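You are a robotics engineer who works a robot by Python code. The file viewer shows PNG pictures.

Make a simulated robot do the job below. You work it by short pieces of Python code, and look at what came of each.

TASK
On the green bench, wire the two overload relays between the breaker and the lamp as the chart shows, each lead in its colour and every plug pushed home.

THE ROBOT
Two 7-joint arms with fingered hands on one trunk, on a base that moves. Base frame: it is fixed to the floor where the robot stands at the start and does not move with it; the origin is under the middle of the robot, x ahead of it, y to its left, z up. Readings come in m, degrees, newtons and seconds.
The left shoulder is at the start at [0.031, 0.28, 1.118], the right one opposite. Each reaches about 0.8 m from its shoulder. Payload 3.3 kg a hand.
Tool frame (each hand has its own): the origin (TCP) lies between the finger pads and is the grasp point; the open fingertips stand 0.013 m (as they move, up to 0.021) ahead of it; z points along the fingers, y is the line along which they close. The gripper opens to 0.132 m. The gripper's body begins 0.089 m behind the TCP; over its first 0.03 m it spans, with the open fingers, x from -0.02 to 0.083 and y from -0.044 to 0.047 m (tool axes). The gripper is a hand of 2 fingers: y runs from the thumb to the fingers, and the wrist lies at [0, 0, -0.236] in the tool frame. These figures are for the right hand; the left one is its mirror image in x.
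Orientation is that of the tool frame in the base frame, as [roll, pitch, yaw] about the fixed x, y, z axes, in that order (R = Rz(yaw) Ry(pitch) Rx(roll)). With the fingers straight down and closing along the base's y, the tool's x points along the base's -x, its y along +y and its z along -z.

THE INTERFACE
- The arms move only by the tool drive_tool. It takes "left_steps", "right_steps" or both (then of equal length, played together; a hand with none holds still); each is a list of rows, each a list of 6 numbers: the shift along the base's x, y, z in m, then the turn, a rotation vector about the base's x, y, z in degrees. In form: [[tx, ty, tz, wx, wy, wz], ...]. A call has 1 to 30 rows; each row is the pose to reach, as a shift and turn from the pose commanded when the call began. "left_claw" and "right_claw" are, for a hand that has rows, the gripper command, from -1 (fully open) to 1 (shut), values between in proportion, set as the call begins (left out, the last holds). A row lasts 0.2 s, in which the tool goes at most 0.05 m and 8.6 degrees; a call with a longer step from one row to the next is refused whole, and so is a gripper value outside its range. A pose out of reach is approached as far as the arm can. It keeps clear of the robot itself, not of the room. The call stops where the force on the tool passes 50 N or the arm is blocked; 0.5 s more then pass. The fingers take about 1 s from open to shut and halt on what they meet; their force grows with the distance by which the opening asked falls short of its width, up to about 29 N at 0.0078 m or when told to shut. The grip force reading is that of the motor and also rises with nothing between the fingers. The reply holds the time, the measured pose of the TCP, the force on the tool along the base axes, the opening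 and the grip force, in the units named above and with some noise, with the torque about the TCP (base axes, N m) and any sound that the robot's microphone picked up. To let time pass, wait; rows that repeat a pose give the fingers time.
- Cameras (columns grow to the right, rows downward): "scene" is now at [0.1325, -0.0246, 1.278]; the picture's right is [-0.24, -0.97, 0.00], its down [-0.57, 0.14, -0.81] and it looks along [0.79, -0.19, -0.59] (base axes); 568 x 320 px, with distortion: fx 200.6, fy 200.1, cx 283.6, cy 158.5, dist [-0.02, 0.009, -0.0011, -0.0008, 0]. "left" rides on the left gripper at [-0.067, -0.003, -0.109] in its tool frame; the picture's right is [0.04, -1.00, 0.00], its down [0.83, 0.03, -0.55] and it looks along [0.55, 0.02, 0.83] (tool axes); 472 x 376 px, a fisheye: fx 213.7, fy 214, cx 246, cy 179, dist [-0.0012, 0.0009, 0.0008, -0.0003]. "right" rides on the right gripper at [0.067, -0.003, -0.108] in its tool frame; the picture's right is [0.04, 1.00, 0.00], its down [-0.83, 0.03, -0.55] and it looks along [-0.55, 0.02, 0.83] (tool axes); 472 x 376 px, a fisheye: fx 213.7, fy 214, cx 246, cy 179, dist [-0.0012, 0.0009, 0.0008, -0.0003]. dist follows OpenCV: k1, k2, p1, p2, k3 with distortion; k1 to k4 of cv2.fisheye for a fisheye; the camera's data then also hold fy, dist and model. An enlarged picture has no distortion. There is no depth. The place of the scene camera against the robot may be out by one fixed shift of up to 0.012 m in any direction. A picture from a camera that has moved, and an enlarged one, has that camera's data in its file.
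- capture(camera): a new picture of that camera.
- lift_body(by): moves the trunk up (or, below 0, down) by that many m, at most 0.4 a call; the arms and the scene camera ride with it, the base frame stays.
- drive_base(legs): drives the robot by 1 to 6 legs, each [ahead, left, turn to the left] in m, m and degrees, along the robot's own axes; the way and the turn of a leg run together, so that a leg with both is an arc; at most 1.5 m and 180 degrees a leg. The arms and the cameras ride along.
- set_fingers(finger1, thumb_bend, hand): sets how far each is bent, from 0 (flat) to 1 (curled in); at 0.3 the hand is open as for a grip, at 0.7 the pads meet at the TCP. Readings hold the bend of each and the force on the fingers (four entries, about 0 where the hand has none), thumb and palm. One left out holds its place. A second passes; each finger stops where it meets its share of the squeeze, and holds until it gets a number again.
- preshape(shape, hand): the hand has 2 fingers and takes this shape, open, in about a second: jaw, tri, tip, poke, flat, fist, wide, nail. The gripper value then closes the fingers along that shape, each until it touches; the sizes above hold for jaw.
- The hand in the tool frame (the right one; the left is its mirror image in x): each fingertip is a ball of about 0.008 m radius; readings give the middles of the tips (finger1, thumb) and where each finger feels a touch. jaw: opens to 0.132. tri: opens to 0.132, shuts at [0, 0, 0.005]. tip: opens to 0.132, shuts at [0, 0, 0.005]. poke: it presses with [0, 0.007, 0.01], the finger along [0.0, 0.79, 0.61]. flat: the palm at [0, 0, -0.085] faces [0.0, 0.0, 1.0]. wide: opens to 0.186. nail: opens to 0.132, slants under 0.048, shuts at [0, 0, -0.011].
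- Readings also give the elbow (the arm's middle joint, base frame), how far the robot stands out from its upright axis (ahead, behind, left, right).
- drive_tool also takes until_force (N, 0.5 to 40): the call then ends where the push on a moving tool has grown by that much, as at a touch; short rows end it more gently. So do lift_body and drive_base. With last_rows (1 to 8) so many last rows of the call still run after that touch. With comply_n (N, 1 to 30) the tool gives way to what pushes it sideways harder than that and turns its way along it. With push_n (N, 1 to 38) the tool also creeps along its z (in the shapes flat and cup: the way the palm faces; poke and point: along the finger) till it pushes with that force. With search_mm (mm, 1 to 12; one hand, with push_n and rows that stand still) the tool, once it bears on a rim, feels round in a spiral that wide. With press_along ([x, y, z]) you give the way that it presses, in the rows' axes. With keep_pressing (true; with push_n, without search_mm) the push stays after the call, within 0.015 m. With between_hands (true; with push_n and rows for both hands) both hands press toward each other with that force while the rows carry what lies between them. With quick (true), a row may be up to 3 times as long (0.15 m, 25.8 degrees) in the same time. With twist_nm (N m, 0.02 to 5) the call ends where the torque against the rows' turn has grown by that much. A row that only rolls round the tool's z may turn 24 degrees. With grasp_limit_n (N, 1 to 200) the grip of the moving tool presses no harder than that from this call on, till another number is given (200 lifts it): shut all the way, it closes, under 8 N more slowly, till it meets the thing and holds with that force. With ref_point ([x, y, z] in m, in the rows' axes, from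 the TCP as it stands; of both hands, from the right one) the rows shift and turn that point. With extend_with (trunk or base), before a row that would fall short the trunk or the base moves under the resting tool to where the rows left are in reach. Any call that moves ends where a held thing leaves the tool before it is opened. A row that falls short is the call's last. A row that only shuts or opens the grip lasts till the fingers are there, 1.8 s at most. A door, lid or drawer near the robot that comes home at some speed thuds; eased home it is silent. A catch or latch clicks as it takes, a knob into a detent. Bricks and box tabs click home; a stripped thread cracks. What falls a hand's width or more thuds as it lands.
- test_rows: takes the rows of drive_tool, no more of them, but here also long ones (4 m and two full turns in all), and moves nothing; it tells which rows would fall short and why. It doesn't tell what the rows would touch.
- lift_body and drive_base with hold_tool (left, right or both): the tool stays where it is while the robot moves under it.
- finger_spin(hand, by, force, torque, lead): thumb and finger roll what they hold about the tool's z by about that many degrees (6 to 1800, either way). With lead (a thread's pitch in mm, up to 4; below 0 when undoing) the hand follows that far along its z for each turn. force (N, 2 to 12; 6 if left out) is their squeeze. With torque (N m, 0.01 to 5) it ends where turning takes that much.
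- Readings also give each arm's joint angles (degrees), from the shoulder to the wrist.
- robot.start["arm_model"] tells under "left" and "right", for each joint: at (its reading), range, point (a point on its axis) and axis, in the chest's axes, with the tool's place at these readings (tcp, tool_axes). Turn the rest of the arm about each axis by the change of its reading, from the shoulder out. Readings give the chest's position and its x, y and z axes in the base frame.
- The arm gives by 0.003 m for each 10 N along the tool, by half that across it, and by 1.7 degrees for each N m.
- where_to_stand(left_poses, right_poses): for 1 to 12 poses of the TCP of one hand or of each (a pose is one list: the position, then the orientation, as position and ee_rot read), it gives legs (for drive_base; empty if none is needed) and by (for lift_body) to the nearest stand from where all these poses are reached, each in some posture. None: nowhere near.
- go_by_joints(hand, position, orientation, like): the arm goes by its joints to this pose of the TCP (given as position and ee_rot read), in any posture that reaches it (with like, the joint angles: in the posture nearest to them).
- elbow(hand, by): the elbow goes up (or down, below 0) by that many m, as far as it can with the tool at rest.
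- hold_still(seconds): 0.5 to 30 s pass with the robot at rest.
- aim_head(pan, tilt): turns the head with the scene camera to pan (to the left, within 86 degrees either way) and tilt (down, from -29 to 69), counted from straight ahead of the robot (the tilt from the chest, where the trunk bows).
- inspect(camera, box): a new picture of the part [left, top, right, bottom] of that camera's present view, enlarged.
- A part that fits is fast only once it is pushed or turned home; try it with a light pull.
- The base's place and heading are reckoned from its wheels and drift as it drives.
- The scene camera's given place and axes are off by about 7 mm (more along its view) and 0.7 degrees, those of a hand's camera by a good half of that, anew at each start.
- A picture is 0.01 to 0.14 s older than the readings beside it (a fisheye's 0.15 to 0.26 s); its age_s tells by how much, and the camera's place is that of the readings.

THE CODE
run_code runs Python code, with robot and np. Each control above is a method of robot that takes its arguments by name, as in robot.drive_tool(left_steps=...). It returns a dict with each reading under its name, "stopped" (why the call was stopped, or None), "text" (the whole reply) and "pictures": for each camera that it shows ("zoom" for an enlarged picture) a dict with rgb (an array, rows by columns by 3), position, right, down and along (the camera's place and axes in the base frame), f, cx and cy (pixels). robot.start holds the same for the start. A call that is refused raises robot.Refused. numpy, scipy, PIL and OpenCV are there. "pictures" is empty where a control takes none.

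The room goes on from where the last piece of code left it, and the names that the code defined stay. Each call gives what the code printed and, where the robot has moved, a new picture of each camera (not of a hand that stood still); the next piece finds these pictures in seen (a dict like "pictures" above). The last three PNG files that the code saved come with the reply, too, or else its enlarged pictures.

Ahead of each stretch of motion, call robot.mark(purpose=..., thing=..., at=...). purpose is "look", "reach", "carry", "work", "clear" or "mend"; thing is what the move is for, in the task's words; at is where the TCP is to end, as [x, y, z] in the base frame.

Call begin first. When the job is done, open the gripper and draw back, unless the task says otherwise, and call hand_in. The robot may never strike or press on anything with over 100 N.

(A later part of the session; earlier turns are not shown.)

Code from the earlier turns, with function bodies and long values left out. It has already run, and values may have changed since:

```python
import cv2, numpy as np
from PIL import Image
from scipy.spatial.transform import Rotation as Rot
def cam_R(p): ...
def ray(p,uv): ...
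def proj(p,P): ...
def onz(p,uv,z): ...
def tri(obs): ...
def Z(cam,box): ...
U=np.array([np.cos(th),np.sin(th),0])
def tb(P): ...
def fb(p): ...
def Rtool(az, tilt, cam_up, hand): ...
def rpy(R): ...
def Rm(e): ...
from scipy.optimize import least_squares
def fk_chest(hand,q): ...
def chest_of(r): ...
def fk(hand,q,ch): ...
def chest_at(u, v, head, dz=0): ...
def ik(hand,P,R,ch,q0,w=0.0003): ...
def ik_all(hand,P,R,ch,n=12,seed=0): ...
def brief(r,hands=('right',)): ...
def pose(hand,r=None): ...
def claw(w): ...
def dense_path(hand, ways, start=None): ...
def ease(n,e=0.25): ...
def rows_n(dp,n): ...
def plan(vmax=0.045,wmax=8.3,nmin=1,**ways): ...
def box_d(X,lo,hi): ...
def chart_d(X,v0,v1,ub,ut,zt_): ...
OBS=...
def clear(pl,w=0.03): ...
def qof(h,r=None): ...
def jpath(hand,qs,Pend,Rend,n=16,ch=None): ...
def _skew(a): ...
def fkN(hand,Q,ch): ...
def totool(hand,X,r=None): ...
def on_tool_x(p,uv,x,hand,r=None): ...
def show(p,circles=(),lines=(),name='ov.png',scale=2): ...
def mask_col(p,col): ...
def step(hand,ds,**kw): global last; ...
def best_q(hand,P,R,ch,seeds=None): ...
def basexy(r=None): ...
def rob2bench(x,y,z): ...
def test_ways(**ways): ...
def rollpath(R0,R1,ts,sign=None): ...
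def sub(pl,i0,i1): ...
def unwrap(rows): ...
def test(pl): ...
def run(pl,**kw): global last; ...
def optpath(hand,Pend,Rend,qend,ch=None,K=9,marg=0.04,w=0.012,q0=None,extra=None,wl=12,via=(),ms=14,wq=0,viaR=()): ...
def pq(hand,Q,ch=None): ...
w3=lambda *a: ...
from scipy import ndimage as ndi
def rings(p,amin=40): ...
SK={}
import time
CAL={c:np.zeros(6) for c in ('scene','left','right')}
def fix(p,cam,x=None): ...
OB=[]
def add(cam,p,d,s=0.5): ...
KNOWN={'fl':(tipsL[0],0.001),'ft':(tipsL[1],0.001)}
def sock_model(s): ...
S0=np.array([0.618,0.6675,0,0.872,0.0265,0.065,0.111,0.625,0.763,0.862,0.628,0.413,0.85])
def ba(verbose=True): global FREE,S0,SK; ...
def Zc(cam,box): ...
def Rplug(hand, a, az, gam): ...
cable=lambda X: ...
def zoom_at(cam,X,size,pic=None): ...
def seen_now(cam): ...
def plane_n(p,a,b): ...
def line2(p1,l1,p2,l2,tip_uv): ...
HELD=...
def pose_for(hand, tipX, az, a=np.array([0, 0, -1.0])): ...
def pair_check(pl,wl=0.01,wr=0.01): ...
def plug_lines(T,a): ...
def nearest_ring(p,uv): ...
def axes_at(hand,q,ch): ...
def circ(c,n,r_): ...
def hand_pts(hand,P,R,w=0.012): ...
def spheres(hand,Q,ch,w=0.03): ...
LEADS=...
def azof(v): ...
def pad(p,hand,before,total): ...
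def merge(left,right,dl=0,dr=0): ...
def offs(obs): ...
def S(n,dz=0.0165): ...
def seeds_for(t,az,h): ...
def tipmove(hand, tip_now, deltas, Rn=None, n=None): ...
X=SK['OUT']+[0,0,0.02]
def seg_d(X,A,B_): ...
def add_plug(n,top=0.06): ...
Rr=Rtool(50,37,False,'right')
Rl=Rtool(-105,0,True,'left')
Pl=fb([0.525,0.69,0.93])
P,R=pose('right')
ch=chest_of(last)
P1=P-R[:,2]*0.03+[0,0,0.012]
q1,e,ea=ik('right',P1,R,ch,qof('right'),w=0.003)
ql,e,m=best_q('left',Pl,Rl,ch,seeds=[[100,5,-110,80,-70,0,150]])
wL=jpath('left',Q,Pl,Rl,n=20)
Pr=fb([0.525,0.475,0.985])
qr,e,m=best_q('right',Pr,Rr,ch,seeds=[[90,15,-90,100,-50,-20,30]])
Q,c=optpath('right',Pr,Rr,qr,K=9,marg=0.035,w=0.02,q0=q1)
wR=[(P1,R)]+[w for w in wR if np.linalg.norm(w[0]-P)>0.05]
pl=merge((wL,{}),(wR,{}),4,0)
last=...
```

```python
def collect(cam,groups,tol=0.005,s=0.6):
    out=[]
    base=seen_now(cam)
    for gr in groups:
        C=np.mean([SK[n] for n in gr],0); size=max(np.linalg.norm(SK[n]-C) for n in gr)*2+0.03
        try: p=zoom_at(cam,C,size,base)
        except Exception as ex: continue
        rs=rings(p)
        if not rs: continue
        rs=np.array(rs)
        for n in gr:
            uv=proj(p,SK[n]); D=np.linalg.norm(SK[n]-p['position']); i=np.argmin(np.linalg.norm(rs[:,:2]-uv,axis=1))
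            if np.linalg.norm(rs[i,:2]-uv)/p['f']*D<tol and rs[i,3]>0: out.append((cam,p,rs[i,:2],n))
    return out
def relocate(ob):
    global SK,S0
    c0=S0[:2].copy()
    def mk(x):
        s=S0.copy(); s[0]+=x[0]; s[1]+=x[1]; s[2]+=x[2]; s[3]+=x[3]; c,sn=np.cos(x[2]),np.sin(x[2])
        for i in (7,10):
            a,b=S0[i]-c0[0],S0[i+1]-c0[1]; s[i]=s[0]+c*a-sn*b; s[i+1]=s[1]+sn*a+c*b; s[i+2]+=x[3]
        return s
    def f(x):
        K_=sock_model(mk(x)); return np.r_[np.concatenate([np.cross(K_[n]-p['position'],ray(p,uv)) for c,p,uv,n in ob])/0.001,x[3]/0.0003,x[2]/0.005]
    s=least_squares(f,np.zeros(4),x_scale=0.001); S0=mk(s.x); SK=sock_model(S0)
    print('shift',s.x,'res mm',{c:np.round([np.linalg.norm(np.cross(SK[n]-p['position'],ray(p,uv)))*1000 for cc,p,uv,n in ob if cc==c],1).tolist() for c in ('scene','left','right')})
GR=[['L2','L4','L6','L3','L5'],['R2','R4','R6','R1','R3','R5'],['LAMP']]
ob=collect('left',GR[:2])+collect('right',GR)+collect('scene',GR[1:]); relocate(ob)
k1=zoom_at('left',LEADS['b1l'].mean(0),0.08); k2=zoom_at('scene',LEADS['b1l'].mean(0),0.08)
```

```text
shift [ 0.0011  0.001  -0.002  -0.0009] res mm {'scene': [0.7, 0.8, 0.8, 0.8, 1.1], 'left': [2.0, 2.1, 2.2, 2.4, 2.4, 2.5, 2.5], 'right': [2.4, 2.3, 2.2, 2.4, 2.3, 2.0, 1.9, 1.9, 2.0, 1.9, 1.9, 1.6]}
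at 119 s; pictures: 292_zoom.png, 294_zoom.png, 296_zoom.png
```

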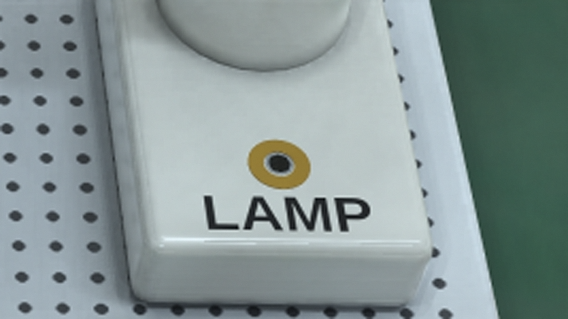

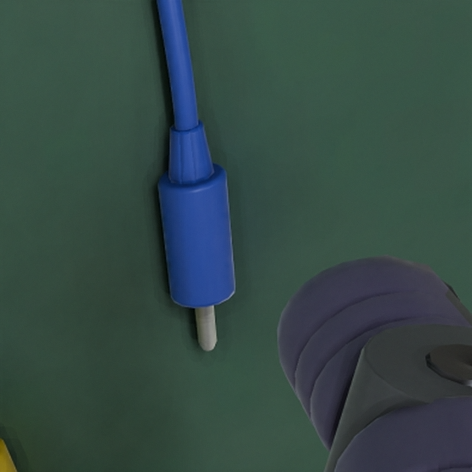

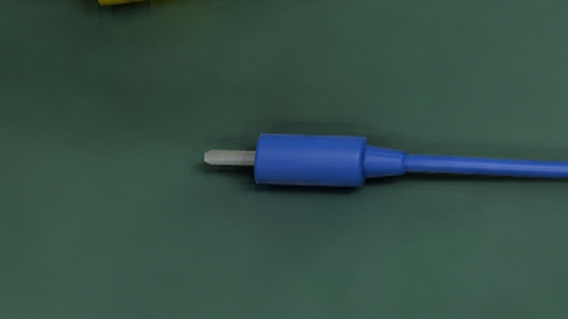

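```python
def unfix(p):
    x=CAL[p['cam']]; R2=cam_R(p); R1=R2@Rot.from_rotvec(x[3:]).as_matrix().T; q={a:b for a,b in p.items() if a not in('rgb','cam')}
    q['position']=np.array(p['position'])-R1@x[:3]; q['right'],q['down'],q['along']=R1.T; return q
for c,p,uv,n in ob: OB.append((c,unfix(p),np.array(uv),n,0.8))
raw=seen_now('right'); P,R=pose('right'); Xb=P+R@np.array([0,0,-0.003]); pz=dict(raw); pz.pop('rgb')
OB.append(('right',pz,proj(pz,Xb+R@np.array([0.0003,0.0001,0])),'rb',1.0)); KNOWN['rb']=(Xb,0.0003)
k1r,k2r=dict(unfix(k1),rgb=k1['rgb']),dict(unfix(k2),rgb=k2['rgb'])
add('left',k1r,{'t_b1tip':(208,351),'t_b1rel':(187,128)},2); add('scene',k2r,{'t_b1tip':(205,157),'t_b1rel':(405,164)},2)
s=ba(); tipA,relA=FREE['t_b1tip'],FREE['t_b1rel']; print(tb(tipA),tb(relA),azof(tipA-relA)); print(tb(onz(fix(k1r,'left'),[(208,351),(187,128)],0.826)))
aA=(tipA-relA)/np.linalg.norm(tipA-relA); GA=tipA-aA*0.031
ch=chest_of(last)
for az in (-95,-100,-105):
    R_=Rtool(az,0,True,'left'); Pg=np.r_[GA[:2],0.845]; q,e,m=best_q('left',Pg,R_,ch,seeds=[[100,5,-110,80,-70,0,150]]); print(az,q.round(0),round(e,4),round(m))
    test_ways(left=[(np.r_[GA[:2],0.87],R_),(np.r_[GA[:2],0.815],R_)])
```

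```text
cost 20.009971000349026 n 83 max res 0.990739829184026
scene [  1.7 -13.2  -9.1] [-0.79 -0.35 -0.37]
left [0.7 2.4 1. ] [ 0.27 -0.32  0.15]
right [-0.3 -0.4 -6.3] [-0.05  0.03  0.32]
[0.6146 0.6701 0.0201 0.8802 0.026  0.0621 0.1099 0.6216 0.7643 0.8704 0.6248 0.4175 0.8559]
[0.4409 0.7011 0.8257] [0.4411 0.6516 0.8255] 90.2858948810911
[[0.4413 0.7015 0.826 ]
 [0.4416 0.6519 0.826 ]]
-95 [ 87.   9. -99.  98. -81.  -6. 172.] 0.0004 0
left hand would fall short: row 1 (row 1: joint 5, 7 at its end (1 is at the shoulder); short by 0.006 m and 1.0 degrees; another posture of the arm reaches the last pose; with extend_with the robot looks for a place from which the rows are in reach)
left fingertips at the last pose, as now bent (base frame): [[0.84, 0.016, 0.81], [0.757, 0.139, 0.811]]
-100 [  95.    7. -111.  100.  -69.    0.  171.] 0.0001 1
every row is in reach
left fingertips at the last pose, as now bent (base frame): [[0.834, 0.012, 0.81], [0.763, 0.142, 0.811]]
-105 [  96.    7. -112.  101.  -68.    1.  166.] 0.0001 6
every row is in reach
left fingertips at the last pose, as now bent (base frame): [[0.828, 0.01, 0.81], [0.768, 0.145, 0.811]]
at 119 s; pictures: scene
```

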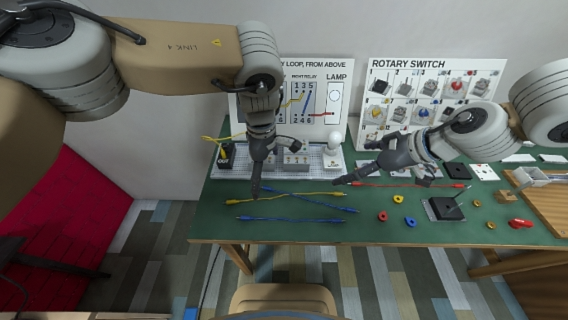

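```python
Rg=Rtool(-102,0,True,'left'); Pg=np.r_[GA[:2],0.827]
robot.mark(purpose='reach',thing='left plug of the front blue lead',at=list(np.r_[GA[:2],0.817]))
P,R=pose('left'); pl=plan(left=[((P+Pg)/2+[0,0,0.012],Rg),(Pg+[0,0,0.022],Rg),(Pg,Rg)],vmax=0.03); clear(pl,0.05)
if test(pl):
    r=run(pl,left_claw=claw(0.022))
    k1=zoom_at('left',GA,0.07)
```

```text
left clear {'bench': (-0.004, 6, 0), 'Lrelay': (0.049, 0, 0)}
7 rows: ['every row is in reach', 'left fingertips at the last pose, as now bent (base frame): [[0.832, 0.011, 0.822], [0.765, 0.143, 0.823]]']
t=121.9 stopped=None base=[0.503, 0.2676, -48.9]
 left: uvz=[0.4427 0.6697 0.8297] rpy=[179.8, 0.0, 26.7] F(uvz)=[-0.6 -0.7 -0.3] T=[-0.01 -0.02  0.  ] w=0.0203 gf=0.1 ff=[0.1, 0.1, 0.1, 0.0, 0.0, 0.1] tips=[[0.0003, 0.0131, -0.0139], [0.0003, -0.0192, -0.0135]]
   q=[93.0, 6.6, -111.7, 99.7, -68.4, -2.2, 168.4] elbow=[0.4173 0.8575 1.2137] 
  ["left joints allow a turn about the tool's z of: [350.0, -10.0]"]
   touch left None
at 122 s; pictures: scene, left, 305_zoom.png
```

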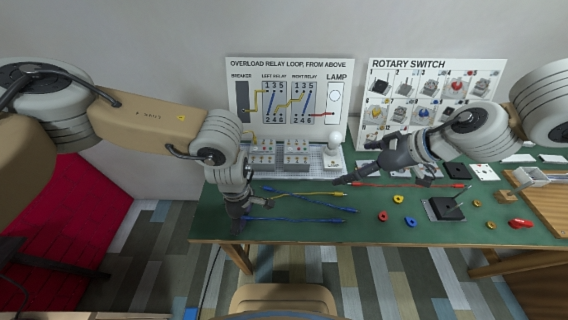

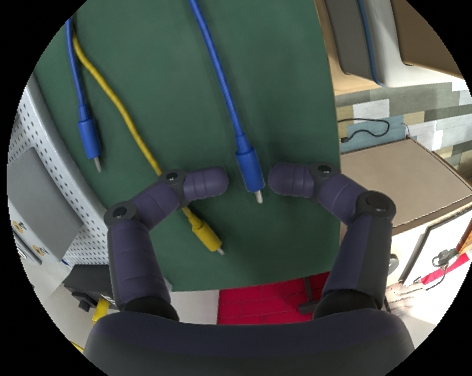

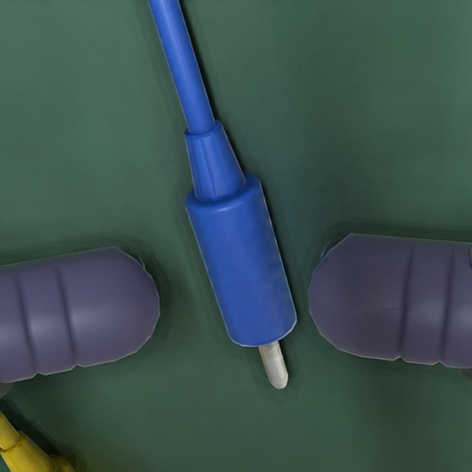

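```python
def centre_pick(hand,p,tip_uv,rel_uv,ballL,ballR,s=0.0305):
    T_,E_=onz(p,[tip_uv,rel_uv],0.826); a_=(T_-E_)/np.linalg.norm(T_-E_); G_=T_-a_*s
    P,R=pose(hand); b=on_tool_x(p,[ballL,ballR],0.0,hand); mid=P+R@np.array([0,b[:,1].mean(),-0.011])
    d_=tb(G_-mid); print('len',np.linalg.norm(T_-E_),'az',azof(a_),'balls',b.tolist(),'shift',d_[:2]); return d_
d=centre_pick('left',k1,(281,388),(204,130),(160,305),(309,294))
r=step('left',[[d[0],d[1],-0.004],[d[0],d[1],-0.008]]+[[d[0],d[1],-0.008-0.0015*i] for i in range(1,7)],until_force=3.0)
```

```text
len 0.049861929555894455 az 90.27732554915484 balls [[0.0, 0.009007698360474426, -0.013003481263172675], [0.0, -0.012014333150374076, -0.011552845053790797]] shift [-0.0005  0.    ]
t=123.6 stopped=stopped in row 6 (left hand): the force on the tool changed by as much as was asked; the commanded pose now lies on the row's line, as far along as the tool got base=[0.503, 0.2676, -48.9]
 left: uvz=[0.4396 0.6686 0.8162] rpy=[179.7, 0.0, 26.6] F(uvz)=[ 0.1 -1.8  1.9] T=[ 0.01 -0.01  0.03] w=0.0219 gf=0.1 ff=[0.0, 0.1, 0.0, 0.0, 1.4, 0.0] tips=[[0.0001, 0.019, -0.0114], [-0.0004, -0.0189, -0.0115]]
   q=[91.4, 6.2, -112.5, 98.4, -67.5, -3.5, 167.6] elbow=[0.4145 0.8548 1.2009] 
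  ["left joints allow a turn about the tool's z of: [350.0, -10.0]", "stopped in row 6 (left hand): the force on the tool changed by as much as was asked; the commanded pose now lies on the row's line, as far along as the tool got"]
   touch [None, [0.001, -0.0194, -0.0029]]
at 124 s; pictures: scene, left
```

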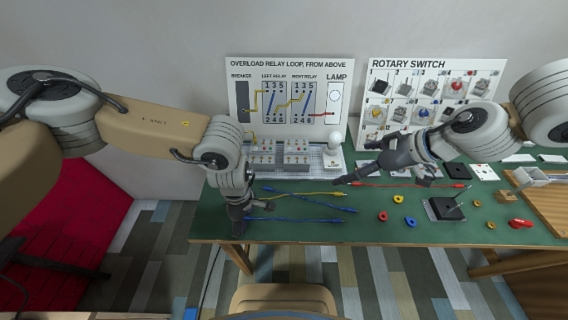

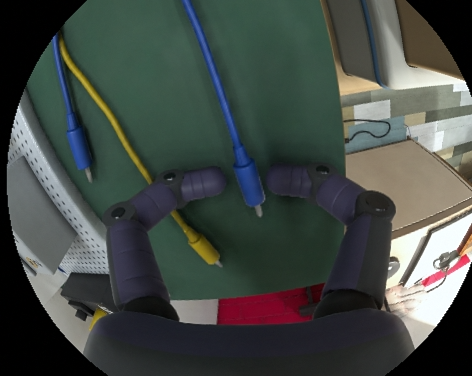

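```python
r=step('left',[[0,-0.0005,-0.0007]]*3,left_claw=1.0,grasp_limit_n=8)
robot.mark(purpose='carry',thing='front blue lead',at=list(fb([0.52,0.62,1.18])))
r=step('left',[[0,0,0.004],[0,0,0.009],[0,0,0.014]],left_claw=1.0,grasp_limit_n=18)
k1=Zc('left',[200,135,300,230])
```

```text
t=124.7 stopped=None base=[0.503, 0.2676, -48.9]
 left: uvz=[0.4396 0.6694 0.8164] rpy=[179.8, 0.0, 26.8] F(uvz)=[-0.9 -0.  -0.7] T=[-0.01  0.01 -0.04] w=0.01 gf=8.2 ff=[3.5, 0.0, 0.0, 0.0, 3.3, 0.0] tips=[[0.0, 0.0113, -0.0113], [-0.0001, -0.0141, -0.0122]]
   q=[91.3, 6.2, -112.5, 98.7, -67.6, -3.6, 167.9] elbow=[0.4145 0.8548 1.2009] 
  ["left joints allow a turn about the tool's z of: [350.0, -10.0]"]
   touch [[-0.0006, 0.005, -0.0108], [0.0015, -0.0067, -0.011]]
t=125.9 stopped=None base=[0.503, 0.2676, -48.9]
 left: uvz=[0.4408 0.6688 0.8287] rpy=[179.9, 0.0, 26.7] F(uvz)=[-0.6  0.2 -0.8] T=[0.03 0.02 0.02] w=0.0063 gf=17.8 ff=[13.7, 0.0, 0.1, 0.1, 13.8, 0.1] tips=[[0.0002, 0.0097, -0.012], [0.0008, -0.0119, -0.0118]]
   q=[92.8, 6.6, -111.2, 100.0, -68.9, -2.4, 168.8] elbow=[0.4163 0.8561 1.2092] 
  ["left joints allow a turn about the tool's z of: [350.0, -10.0]"]
   touch [[-0.0009, 0.0048, -0.0097], [0.0006, -0.0061, -0.0102]]
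at 126 s; pictures: scene, left, 311_zoom.png
```

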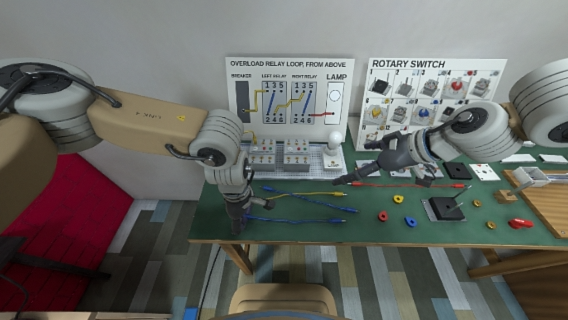

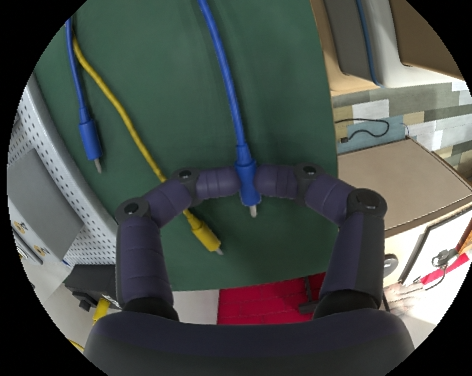

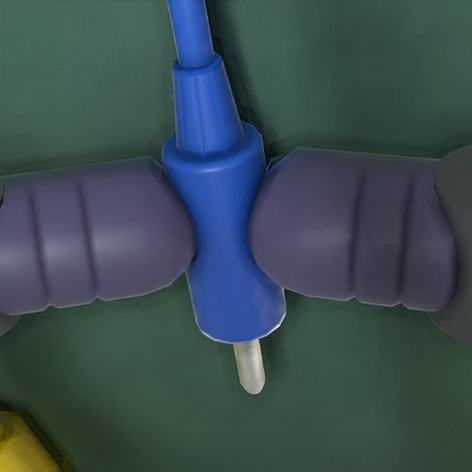

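```python
HELD['left']=dict(tip=np.array([0.030,-0.004,-0.008]),a=np.array([0.993,-0.12,0.]))
def minrot(a,b):
    ax=np.cross(a,b); return Rot.from_rotvec(ax/max(np.linalg.norm(ax),1e-9)*np.arccos(np.clip(a@b,-1,1))).as_matrix()
def twist(hA,RA0,azB0,RAf,azBf,sA,sB):
    up=np.array([0,0,1.]); dB=U; dA=minrot(up,RA0@HELD[hA]['a'])@dB
    dAf=RAf@RA0.T@dA; dBf=Rot.from_euler('z',azBf-azB0,degrees=True).apply(dB)
    h=SK[sA]-SK[sB]; h[2]=0; h/=np.linalg.norm(h); dT=Rot.from_rotvec(np.cross(up,h)*np.pi).apply(dBf)
    return np.degrees(np.arctan2(np.cross(dT,dAf)@(-up),dT@dAf))
PAf,RAf=pose_for('left',SK['L2'],-28)
Ph=fb([0.535,0.60,1.19]); ch=chest_of(last)
for j7 in (70,100,130,160):
    Q,c=optpath('left',Ph,None,w3(100,35,-70,118,-50,-15,j7),K=8,marg=0.02,wq=0.03,ms=12,via=[(1,fb([0.445,0.655,0.89]),w3(60,30,10)),(4,fb([0.465,0.62,1.06]),w3(50,20,20))])
    Pq,Rq,_=fkN('left',Q,ch); print(j7,round(c,2),Q[-1].round(0),'rear',tb(-Rq[-1][:,0]).round(2),'twist',round(twist('left',Rq[-1],50,RAf,45,'L2','L3')))
```

```text
70 1.84 [103.  39. -70. 123. -54. -10.  75.] rear [-0.76 -0.12 -0.64] twist -149
100 1.72 [103.  39. -70. 123. -54. -10. 104.] rear [-0.86 -0.43 -0.28] twist -158
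130 1.66 [103.  39. -70. 123. -54. -10. 131.] rear [-0.76 -0.63  0.15] twist -172
160 1.65 [103.  39. -70. 123. -54. -10. 159.] rear [-0.48 -0.69  0.54] twist 164
at 126 s; pictures: none, as the robot has not moved
```

```python
Q,c=optpath('left',Ph,None,w3(100,35,-70,118,-50,-15,100),K=8,marg=0.02,wq=0.03,ms=12,via=[(1,fb([0.445,0.655,0.89]),w3(60,30,10)),(4,fb([0.465,0.62,1.06]),w3(50,20,20))])
Pq,Rq=pq('left',Q)
print([(az,round(twist('left',Rq[-1],az,RAf,45,'L2','L3'))) for az in (10,30,50,70,90)])
wL=jpath('left',Q,Ph,Rq[-1],n=16); pl=plan(left=wL,vmax=0.033); clear(pl,0.008); test(pl)
```

```text
[  98.   13. -104.  107.  -69.    0.  160.] [0.445 0.655 0.888] z [ 0.03 -0.13 -0.99] cam [-0.37 -0.92  0.11] elb [0.41 0.89 1.24]
[102.  19. -97. 114. -68.   2. 152.] [0.451 0.642 0.943] z [ 0.08 -0.25 -0.97] cam [-0.53 -0.83  0.17] elb [0.4  0.92 1.26]
[105.  25. -91. 119. -67.   3. 143.] [0.458 0.631 0.998] z [ 0.14 -0.37 -0.92] cam [-0.68 -0.71  0.18] elb [0.39 0.94 1.28]
[107.  29. -85. 122. -65.   3. 135.] [0.466 0.621 1.049] z [ 0.22 -0.47 -0.85] cam [-0.79 -0.59  0.13] elb [0.38 0.96 1.29]
[107.  33. -80. 124. -63.   1. 127.] [0.481 0.614 1.088] z [ 0.3  -0.56 -0.77] cam [-0.86 -0.51  0.04] elb [0.37 0.98 1.29]
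[106.  36. -77. 124. -61.  -2. 119.] [0.499 0.608 1.123] z [ 0.38 -0.63 -0.68] cam [-0.88 -0.46 -0.06] elb [0.36 0.99 1.29]
[105.  38. -73. 124. -57.  -6. 111.] [0.517 0.604 1.157] z [ 0.45 -0.68 -0.58] cam [-0.88 -0.44 -0.17] elb [0.36 1.   1.28]
[103.  39. -70. 123. -54. -10. 104.] [0.535 0.6   1.19 ] z [ 0.51 -0.72 -0.47] cam [-0.86 -0.43 -0.28] elb [0.35 1.01 1.27]
[(10, 162), (30, -178), (50, -158), (70, -138), (90, -118)]
left clear {'bench': (0.013, 0, 1)}
16 rows: ['every row is in reach', 'left fingertips at the last pose, as now bent (base frame): [[0.802, -0.033, 1.205], [0.811, -0.025, 1.187]]']
at 126 s; pictures: scene
```

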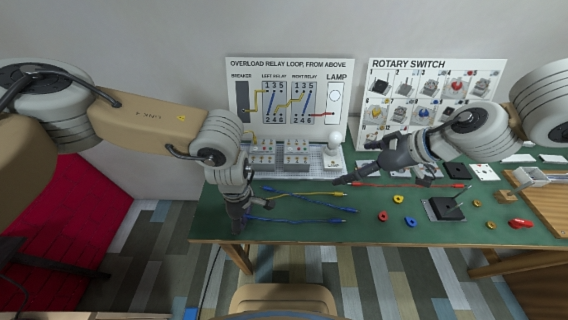

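```python
robot.mark(purpose='carry',thing='front blue lead',at=list(Ph))
r=run(pl)
Xh=Ph+fb([-0.04,-0.02,-0.26])
k1=Zc('left',[200,135,300,230]); k2=zoom_at('scene',Xh,0.14); k3=zoom_at('right',Xh,0.14)
```

```text
t=130.2 stopped=None base=[0.503, 0.2676, -48.9]
 left: uvz=[0.5349 0.5989 1.1898] rpy=[118.9, -16.0, -24.4] F(uvz)=[ 0.   0.  -0.4] T=[ 0.01 -0.01  0.01] w=0.0059 gf=17.8 ff=[13.6, 0.0, 0.0, 0.0, 13.5, 0.0] tips=[[0.0002, 0.0097, -0.012], [0.0008, -0.0119, -0.0118]]
   q=[113.5, 40.9, -84.4, 124.7, -43.9, -9.3, 106.9] elbow=[0.34   1.0137 1.3062] 
  ["left joints allow a turn about the tool's z of: [280.0, -60.0]"]
   touch left [[-0.0007, 0.0055, -0.0096], [0.0, -0.005, -0.0103]]
at 131 s; pictures: scene, left, 316_zoom.png, 318_zoom.png, 320_zoom.png
```

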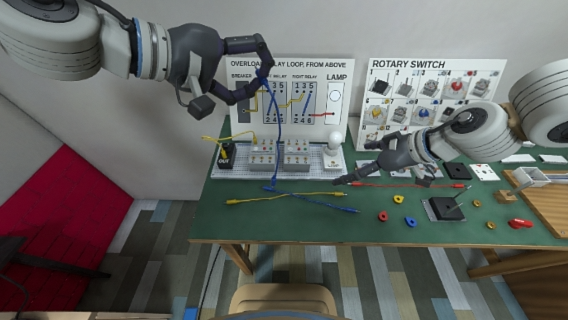

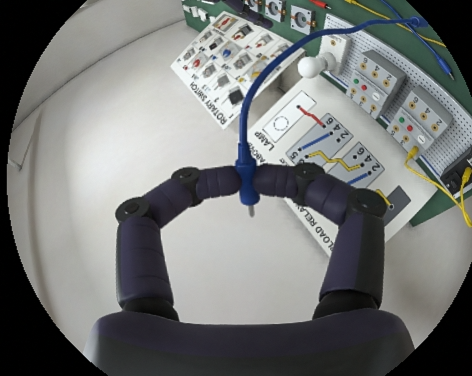

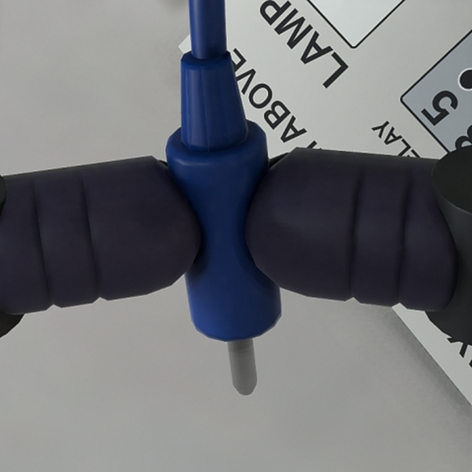

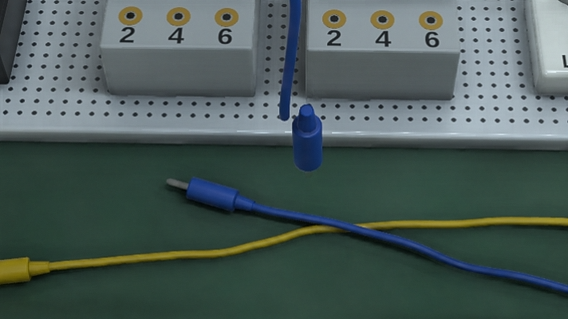

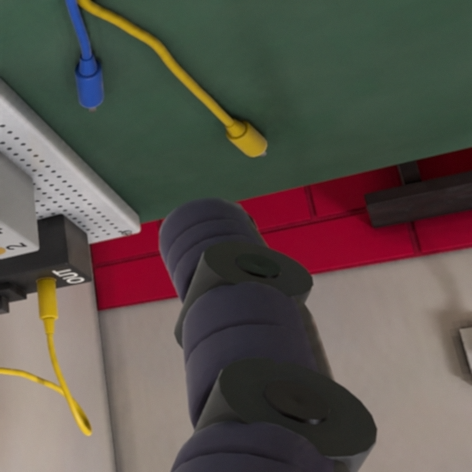

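```python
k2=Zc('scene',[255,168,295,198]); k3=Zc('left',[400,0,445,45])
m=mask_col(k2,'blue')
```

```text
at 134 s; pictures: 322_zoom.png, 323_zoom.png
```

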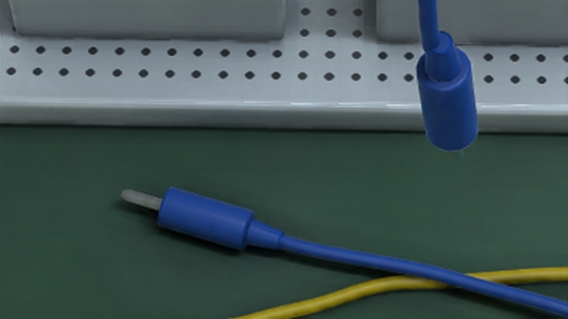

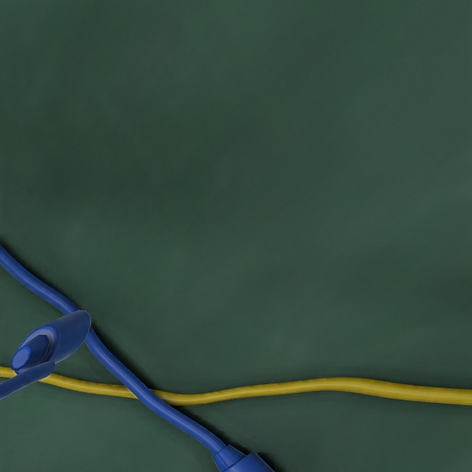

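```python
def watch(col,box,n=10,dt=0.2,minw=0.6):
    out=[]
    for i in range(n):
        p=robot.inspect(camera='scene',box=box)['pictures']['zoom']; m=mask_col(p,col)
        dist=ndi.distance_transform_edt(m); D=0.47; rpx=0.006/D*p['f']; mm=dist>0.8*rpx
        lab,k=ndi.label(mm); 
        if k:
            sz=ndi.maximum(dist,lab,range(1,k+1)); ys,xs=np.where(lab==np.argmax(sz)+1); out.append((round(xs.mean()/p['f']*D*1000,1),round(ys.mean()/p['f']*D*1000,1)))
        time.sleep(dt)
    print([tuple(map(float,o)) for o in out])
watch('blue',[255,165,305,200],12,0.15)
```

```text
[(80.7, 39.4), (86.6, 37.8), (83.2, 37.0), (80.5, 39.3), (84.9, 39.1), (85.1, 36.6), (81.2, 38.8), (83.5, 39.4), (85.5, 36.9), (82.7, 37.5), (82.2, 39.4), (84.8, 37.7)]
at 140 s; pictures: 333_zoom.png, 334_zoom.png, 335_zoom.png
```

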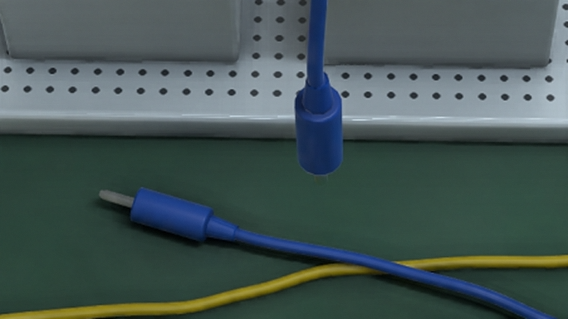

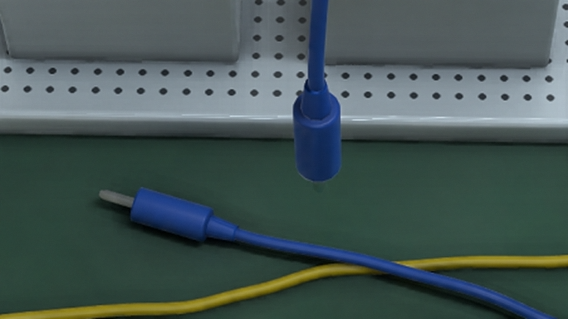

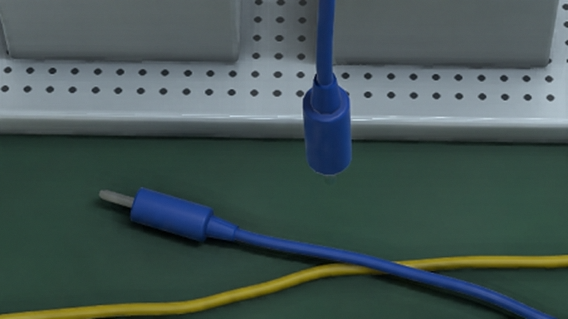

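```python
k2=Zc('scene',[268,168,300,196]); k3=Zc('left',[375,8,425,58])
```

```text
at 140 s; pictures: 336_zoom.png, 337_zoom.png
```

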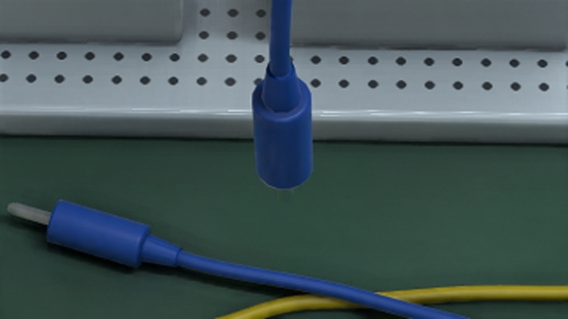

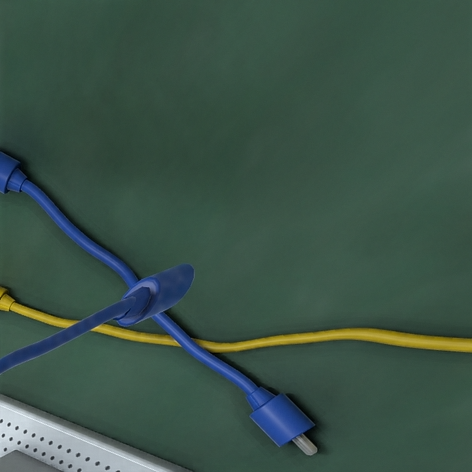

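```python
fr,r1=tri([(k2,(284,165)),(k3,(168,287))]); re_,r2=tri([(k2,(281.5,99)),(k3,(136,302))]); el,r3=tri([(k2,(281,68)),(k3,(124,307))]); print(tb(fr),r1,tb(re_),r2,tb(el),r3)
aB=(fr-el)/np.linalg.norm(fr-el); print(tb(aB),np.linalg.norm(fr-re_),np.linalg.norm(fr-el))
tipB=(fr+aB*0.014+re_+aB*0.0385+el+aB*0.049)/3
show(k2,lines=plug_lines(tipB,aB),name='o1.png',scale=1);show(k3,lines=plug_lines(tipB,aB),name='o2.png',scale=1)
def air_plan(hand,tipB,aB,az,gam=37,s=0.0315,pre=0.04,w=0.06):
    GB=tipB-aB*s; RB=Rplug(hand,aB,az,gam); PB=GB-RB@np.array([0,0,0.003])
    hB=fb([np.cos(np.radians(az)),np.sin(np.radians(az)),0]); Ppre=PB-hB*pre+[0,0,0.008]
    ch=chest_of(last); qB,e,m=best_q(hand,Ppre,RB,ch,seeds=[[100,25,-100,100,-55,-20,30]]); print('pre',qB.round(0),round(e,4),round(m))
    c_=tb(GB)[:2]; cable=lambda X:np.linalg.norm(tb(X)[:,:2]-c_,axis=1)
    Q,c=optpath(hand,Ppre,RB,qB,K=7,marg=0.025,w=w,extra={'cable':cable})
    return jpath(hand,Q,Ppre,RB,n=10)+[(PB,RB)],GB,PB,RB
wR,GB,PB,RB=air_plan('right',tipB,aB,65); pl=plan(right=wR,vmax=0.03,nmin=8); clear(pl,0.05); test(pl); print(tb(pl['right']['P']))
```

```text
[0.4747 0.5686 0.9655] [0.0007 0.0007] [0.4748 0.5694 0.9892] [0.0003 0.0003] [0.4746 0.5699 0.9995] [0.0002 0.0002]
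[ 0.0038 -0.0372 -0.9993] 0.023689521627575434 0.03402481401610586
pre [105.  27. -98. 130. -54. -14.  37.] 0.0 14
right clear {}
8 rows: ['every row is in reach', 'right fingertips at the last pose, as now bent (base frame): [[0.724, 0.06, 0.98], [0.76, -0.084, 0.983]]']
[[0.5188 0.4146 0.9828]
 [0.5063 0.4396 0.9847]
 [0.4935 0.4643 0.9866]
 [0.4805 0.489  0.9887]
 [0.4672 0.5135 0.991 ]
 [0.4575 0.5364 0.9926]
 [0.4657 0.5561 0.9887]
 [0.4739 0.5676 0.9849]]
at 140 s; pictures: scene, o1.png, o2.png
```

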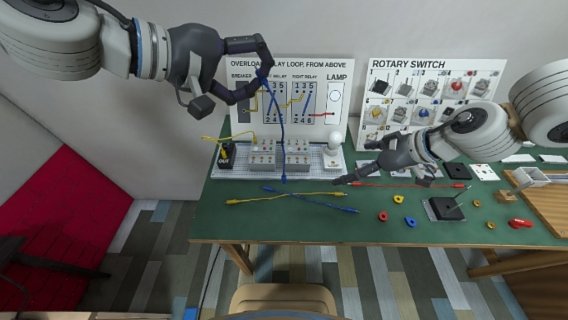

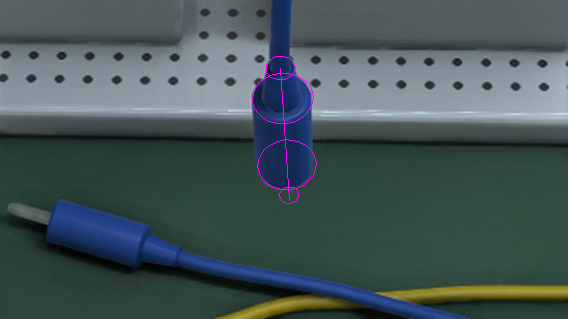

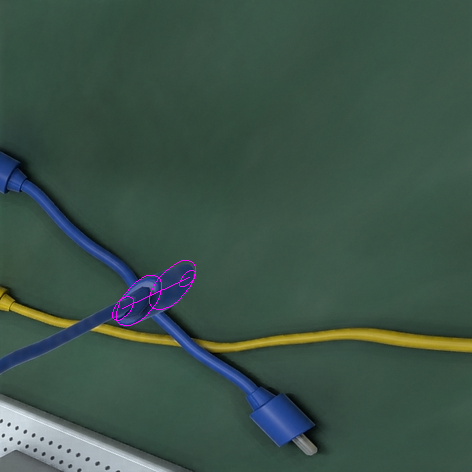

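```python
robot.mark(purpose='reach',thing='hanging plug of the blue lead',at=list(PB))
r=run(pl,right_claw=claw(0.028))
g1=zoom_at('right',GB,0.07); g2=zoom_at('scene',GB,0.07); g3=zoom_at('left',GB,0.08)
```

```text
t=142.3 stopped=None base=[0.503, 0.2676, -48.9]
 right: uvz=[0.4738 0.572  0.9877] rpy=[-178.7, 35.3, -165.3] F(uvz)=[-0.7 -0.1  0.5] T=[ 0.03 -0.04  0.01] w=0.0291 gf=0.1 ff=[0.0, 0.1, 0.0, 0.0, 0.0, 0.0] tips=[[0.0, 0.0123, 0.0021], [0.0006, -0.0229, 0.0025]]
   q=[117.2, 15.6, -114.2, 122.0, -37.1, -11.9, 40.8] elbow=[0.407  0.2354 1.329 ] 
  ["right joints allow a turn about the tool's z of: [140.0, -220.0]"]
   touch right None
at 142 s; pictures: scene, right, 342_zoom.png, 344_zoom.png, 346_zoom.png
```

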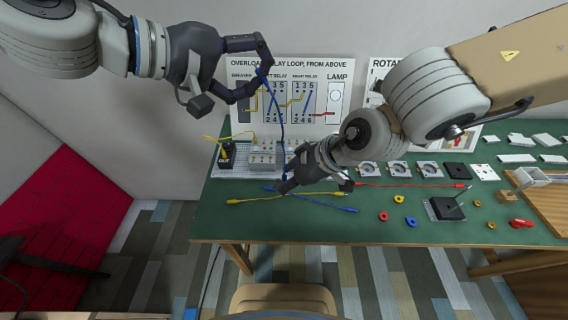

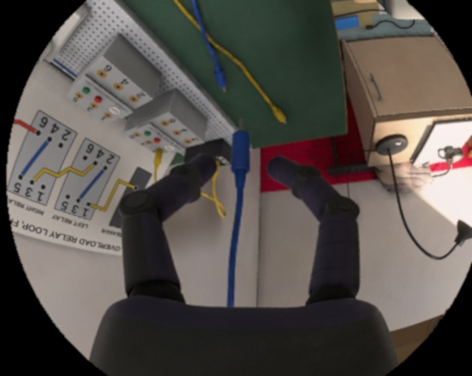

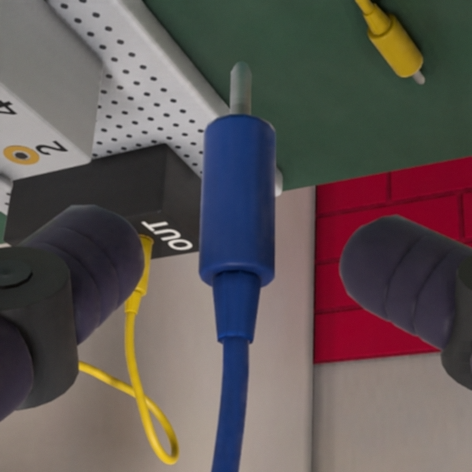

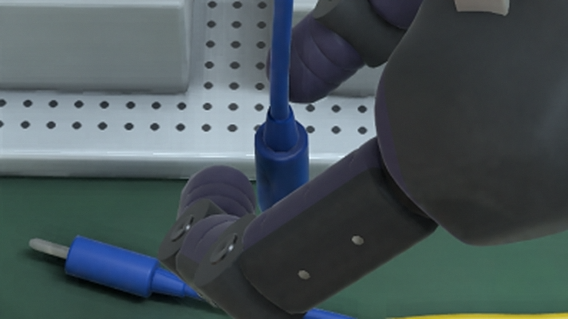

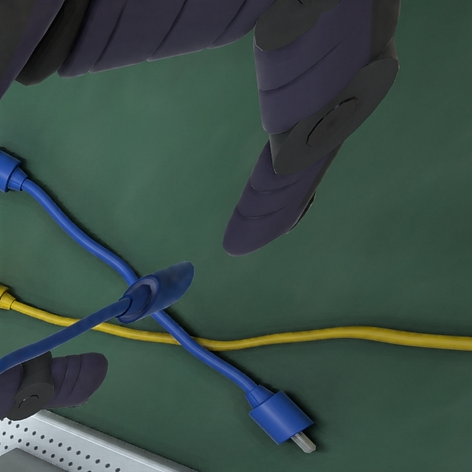

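```python
def air_check(hand,g1,g2,b1,b2,l1,l2,s_want=0.0315):
    bf,r1=tri([(g1,b1[0]),(g2,b1[1])]); bt,r2=tri([(g1,b2[0]),(g2,b2[1])]); print('balls',totool(hand,bf),totool(hand,bt),r1,r2)
    T,a=line2(g1,l1,g2,l2,l1[0]); R=pose(hand)[1]; print('tip',totool(hand,T),'dir',a@R,tb(a))
    mid=(bf+bt)/2-R[:,2]*0.001; s_=(T-mid)@a; d_=T-s_want*a-mid; print('from tip',s_,'move tool',d_@R,'bench',tb(d_))
    show(g1,lines=plug_lines(T,a),circles=[(bf,.008),(bt,.008)],name='o1.png',scale=1);show(g2,lines=plug_lines(T,a),circles=[(bf,.008),(bt,.008)],name='o2.png',scale=1)
    return T,a,tb(d_)
T,a,d=air_check('right',g1,g2,[(90,260),(303,66)],[(395,270),(217,203)],[(241,62),(235,340)],[(282.5,190),(280,114)])
g2b=zoom_at('scene',GB,0.07); Image.fromarray(g2b['rgb']).save('o3.png')
```

```text
balls [-0.0012 -0.0262  0.0069] [-0.0011  0.0204  0.0018] [0.0002 0.0002] [0.0035 0.0035]
tip [ 0.0247 -0.0025  0.0313] dir [ 0.5854 -0.0081  0.8107] [ 0.0202 -0.0196 -0.9996]
from tip 0.03779193247425251 move tool [0.0074 0.0006 0.0024] bench [-0.0024 -0.004  -0.0063]
at 142 s; pictures: o1.png, o2.png, o3.png
```

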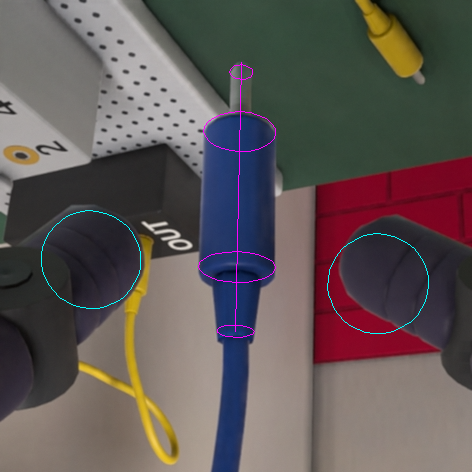

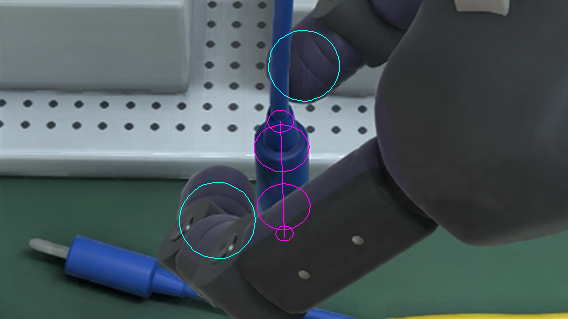

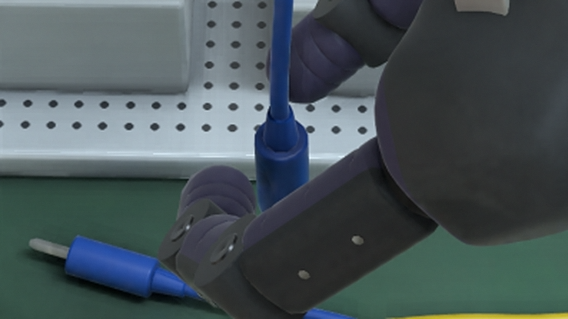

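```python
print(tb(g1['position'])); g1=zoom_at('right',GB,0.07); g2=zoom_at('scene',GB,0.07); print(tb(g1['position']))
```

```text
[0.4227 0.4609 1.0399]
[0.4227 0.4609 1.0399]
at 142 s; pictures: 351_zoom.png, 353_zoom.png
```

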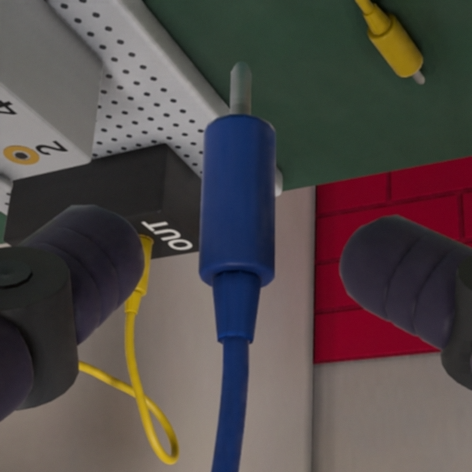

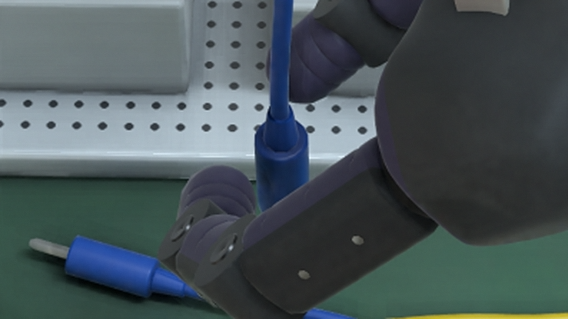

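```python
last=robot.hold_still(seconds=0.6); brief(last)
g1=zoom_at('right',GB,0.07); g2=zoom_at('scene',GB,0.07)
```

```text
t=142.9 stopped=None base=[0.5031, 0.2676, -48.9]
 right: uvz=[0.4742 0.5721 0.9872] rpy=[-178.7, 35.0, -165.3] F(uvz)=[-0.5 -0.1 -0.1] T=[0.   0.04 0.  ] w=0.0278 gf=0.2 ff=[0.0, 0.0, 0.1, 0.0, 0.0, 0.0] tips=[[-0.0005, 0.0206, 0.0047], [-0.0007, -0.022, 0.0052]]
   q=[117.1, 15.6, -114.3, 121.9, -37.1, -11.7, 40.7] elbow=[0.4052 0.2339 1.3291] 
  []
at 143 s; pictures: scene, 356_zoom.png, 358_zoom.png
```

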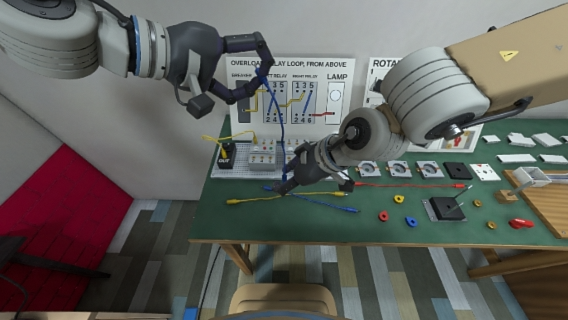

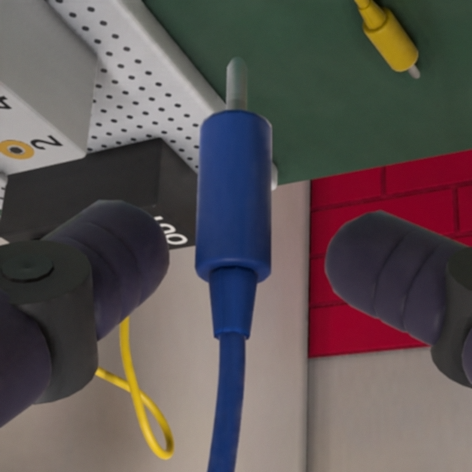

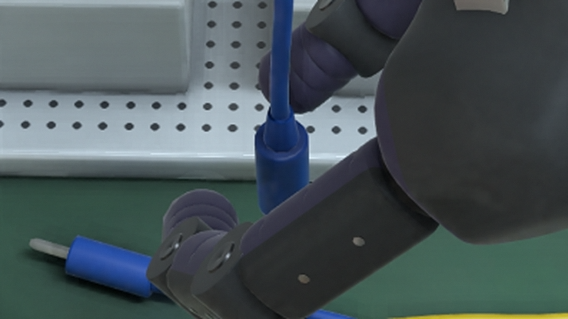

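```python
T,a,d=air_check('right',g1,g2,[(116,254),(295,76)],[(379,265),(200,225)],[(237,57),(231,335)],[(283,190),(281,114)])
```

```text
balls [-0.0012 -0.0223  0.0074] [-0.0018  0.0217  0.0072] [0.0006 0.0006] [0.0005 0.0005]
tip [ 0.0249 -0.0027  0.032 ] dir [ 0.5782 -0.0078  0.8159] [ 0.0216 -0.0162 -0.9996]
from tip 0.03623980998853163 move tool [ 0.0082 -0.0021 -0.    ] bench [-0.0008 -0.007  -0.0046]
at 143 s; pictures: o1.png, o2.png
```

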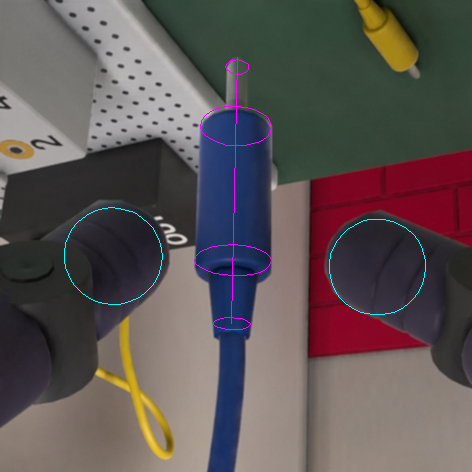

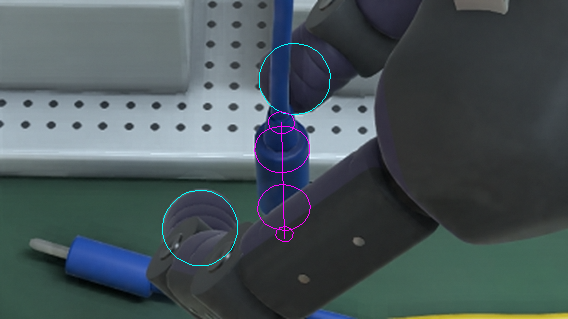

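```python
r=step('right',[d*0.6,d,d])
g1=zoom_at('right',GB,0.07); g2=zoom_at('scene',GB,0.07)
```

```text
t=144.1 stopped=None base=[0.503, 0.2676, -48.9]
 right: uvz=[0.4749 0.562  0.981 ] rpy=[-178.6, 35.3, -165.4] F(uvz)=[-0.7 -0.4  0. ] T=[0.01 0.01 0.  ] w=0.0278 gf=0.0 ff=[0.0, 0.0, 0.1, 0.0, 0.0, 0.1] tips=[[-0.0002, 0.0223, 0.0049], [-0.0007, -0.022, 0.0052]]
   q=[116.4, 17.6, -115.1, 123.2, -36.7, -12.6, 39.1] elbow=[0.4079 0.2237 1.3211] 
  ["right joints allow a turn about the tool's z of: [140.0, -220.0]"]
   touch None
at 144 s; pictures: scene, right, 362_zoom.png, 364_zoom.png
```

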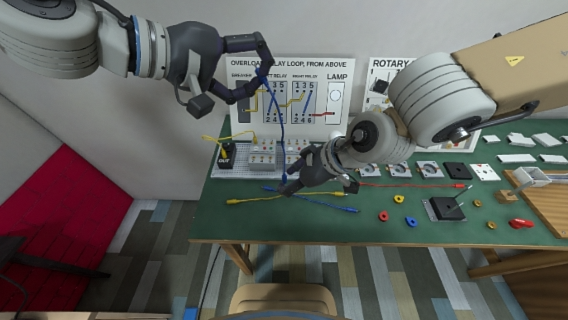

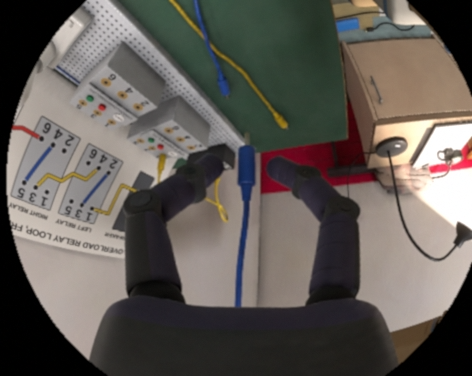

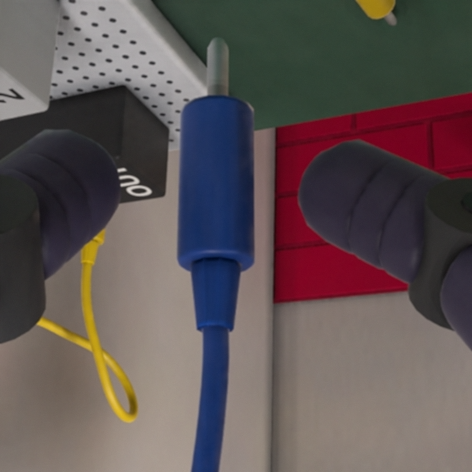

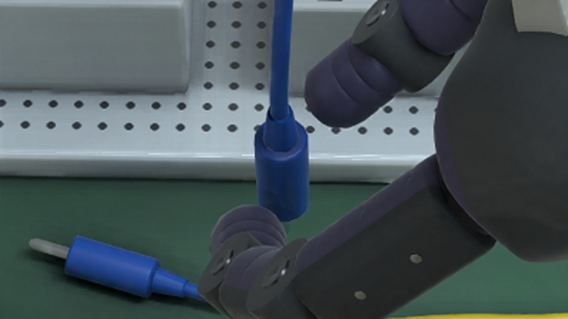

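```python
T,a,d=air_check('right',g1,g2,[(67,182),(342,91)],[(351,193),(249,242)],[(218,38),(215,324)],[(283.5,200),(281,114)])
```

```text
balls [-0.0005 -0.0233  0.0076] [-0.0009  0.0215  0.0076] [0.0002 0.0002] [0.0002 0.0002]
tip [0.0142 0.0002 0.0332] dir [ 0.5833 -0.0077  0.8122] [ 0.0222 -0.0176 -0.9996]
from tip 0.030300566104668754 move tool [-0.0035  0.0014  0.001 ] bench [0.0002 0.0037 0.0011]
at 144 s; pictures: o1.png, o2.png
```

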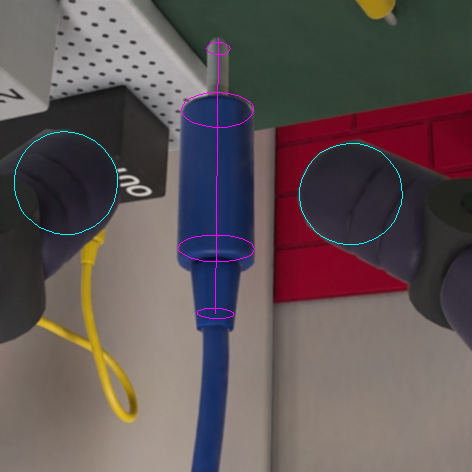

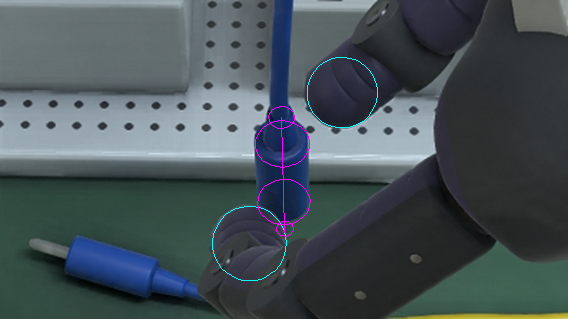

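```python
d2=d*np.array([1,0.85,0.6]); r=step('right',[d2*0.5,d2,d2])
g1=zoom_at('right',GB,0.07); g2=zoom_at('scene',GB,0.07)
```

```text
t=144.8 stopped=None base=[0.503, 0.2676, -48.9]
 right: uvz=[0.4748 0.564  0.9817] rpy=[-178.7, 35.0, -165.5] F(uvz)=[ 0.6 -0.   0.1] T=[ 0.    0.   -0.01] w=0.0278 gf=0.1 ff=[0.1, 0.1, 0.0, 0.1, 0.0, 0.0] tips=[[-0.0002, 0.0223, 0.0049], [-0.0007, -0.022, 0.0052]]
   q=[116.3, 17.2, -115.0, 122.9, -36.7, -12.6, 39.2] elbow=[0.4057 0.2246 1.3236] 
  ["right joints allow a turn about the tool's z of: [140.0, -220.0]"]
   touch None
at 145 s; pictures: scene, 368_zoom.png, 370_zoom.png
```

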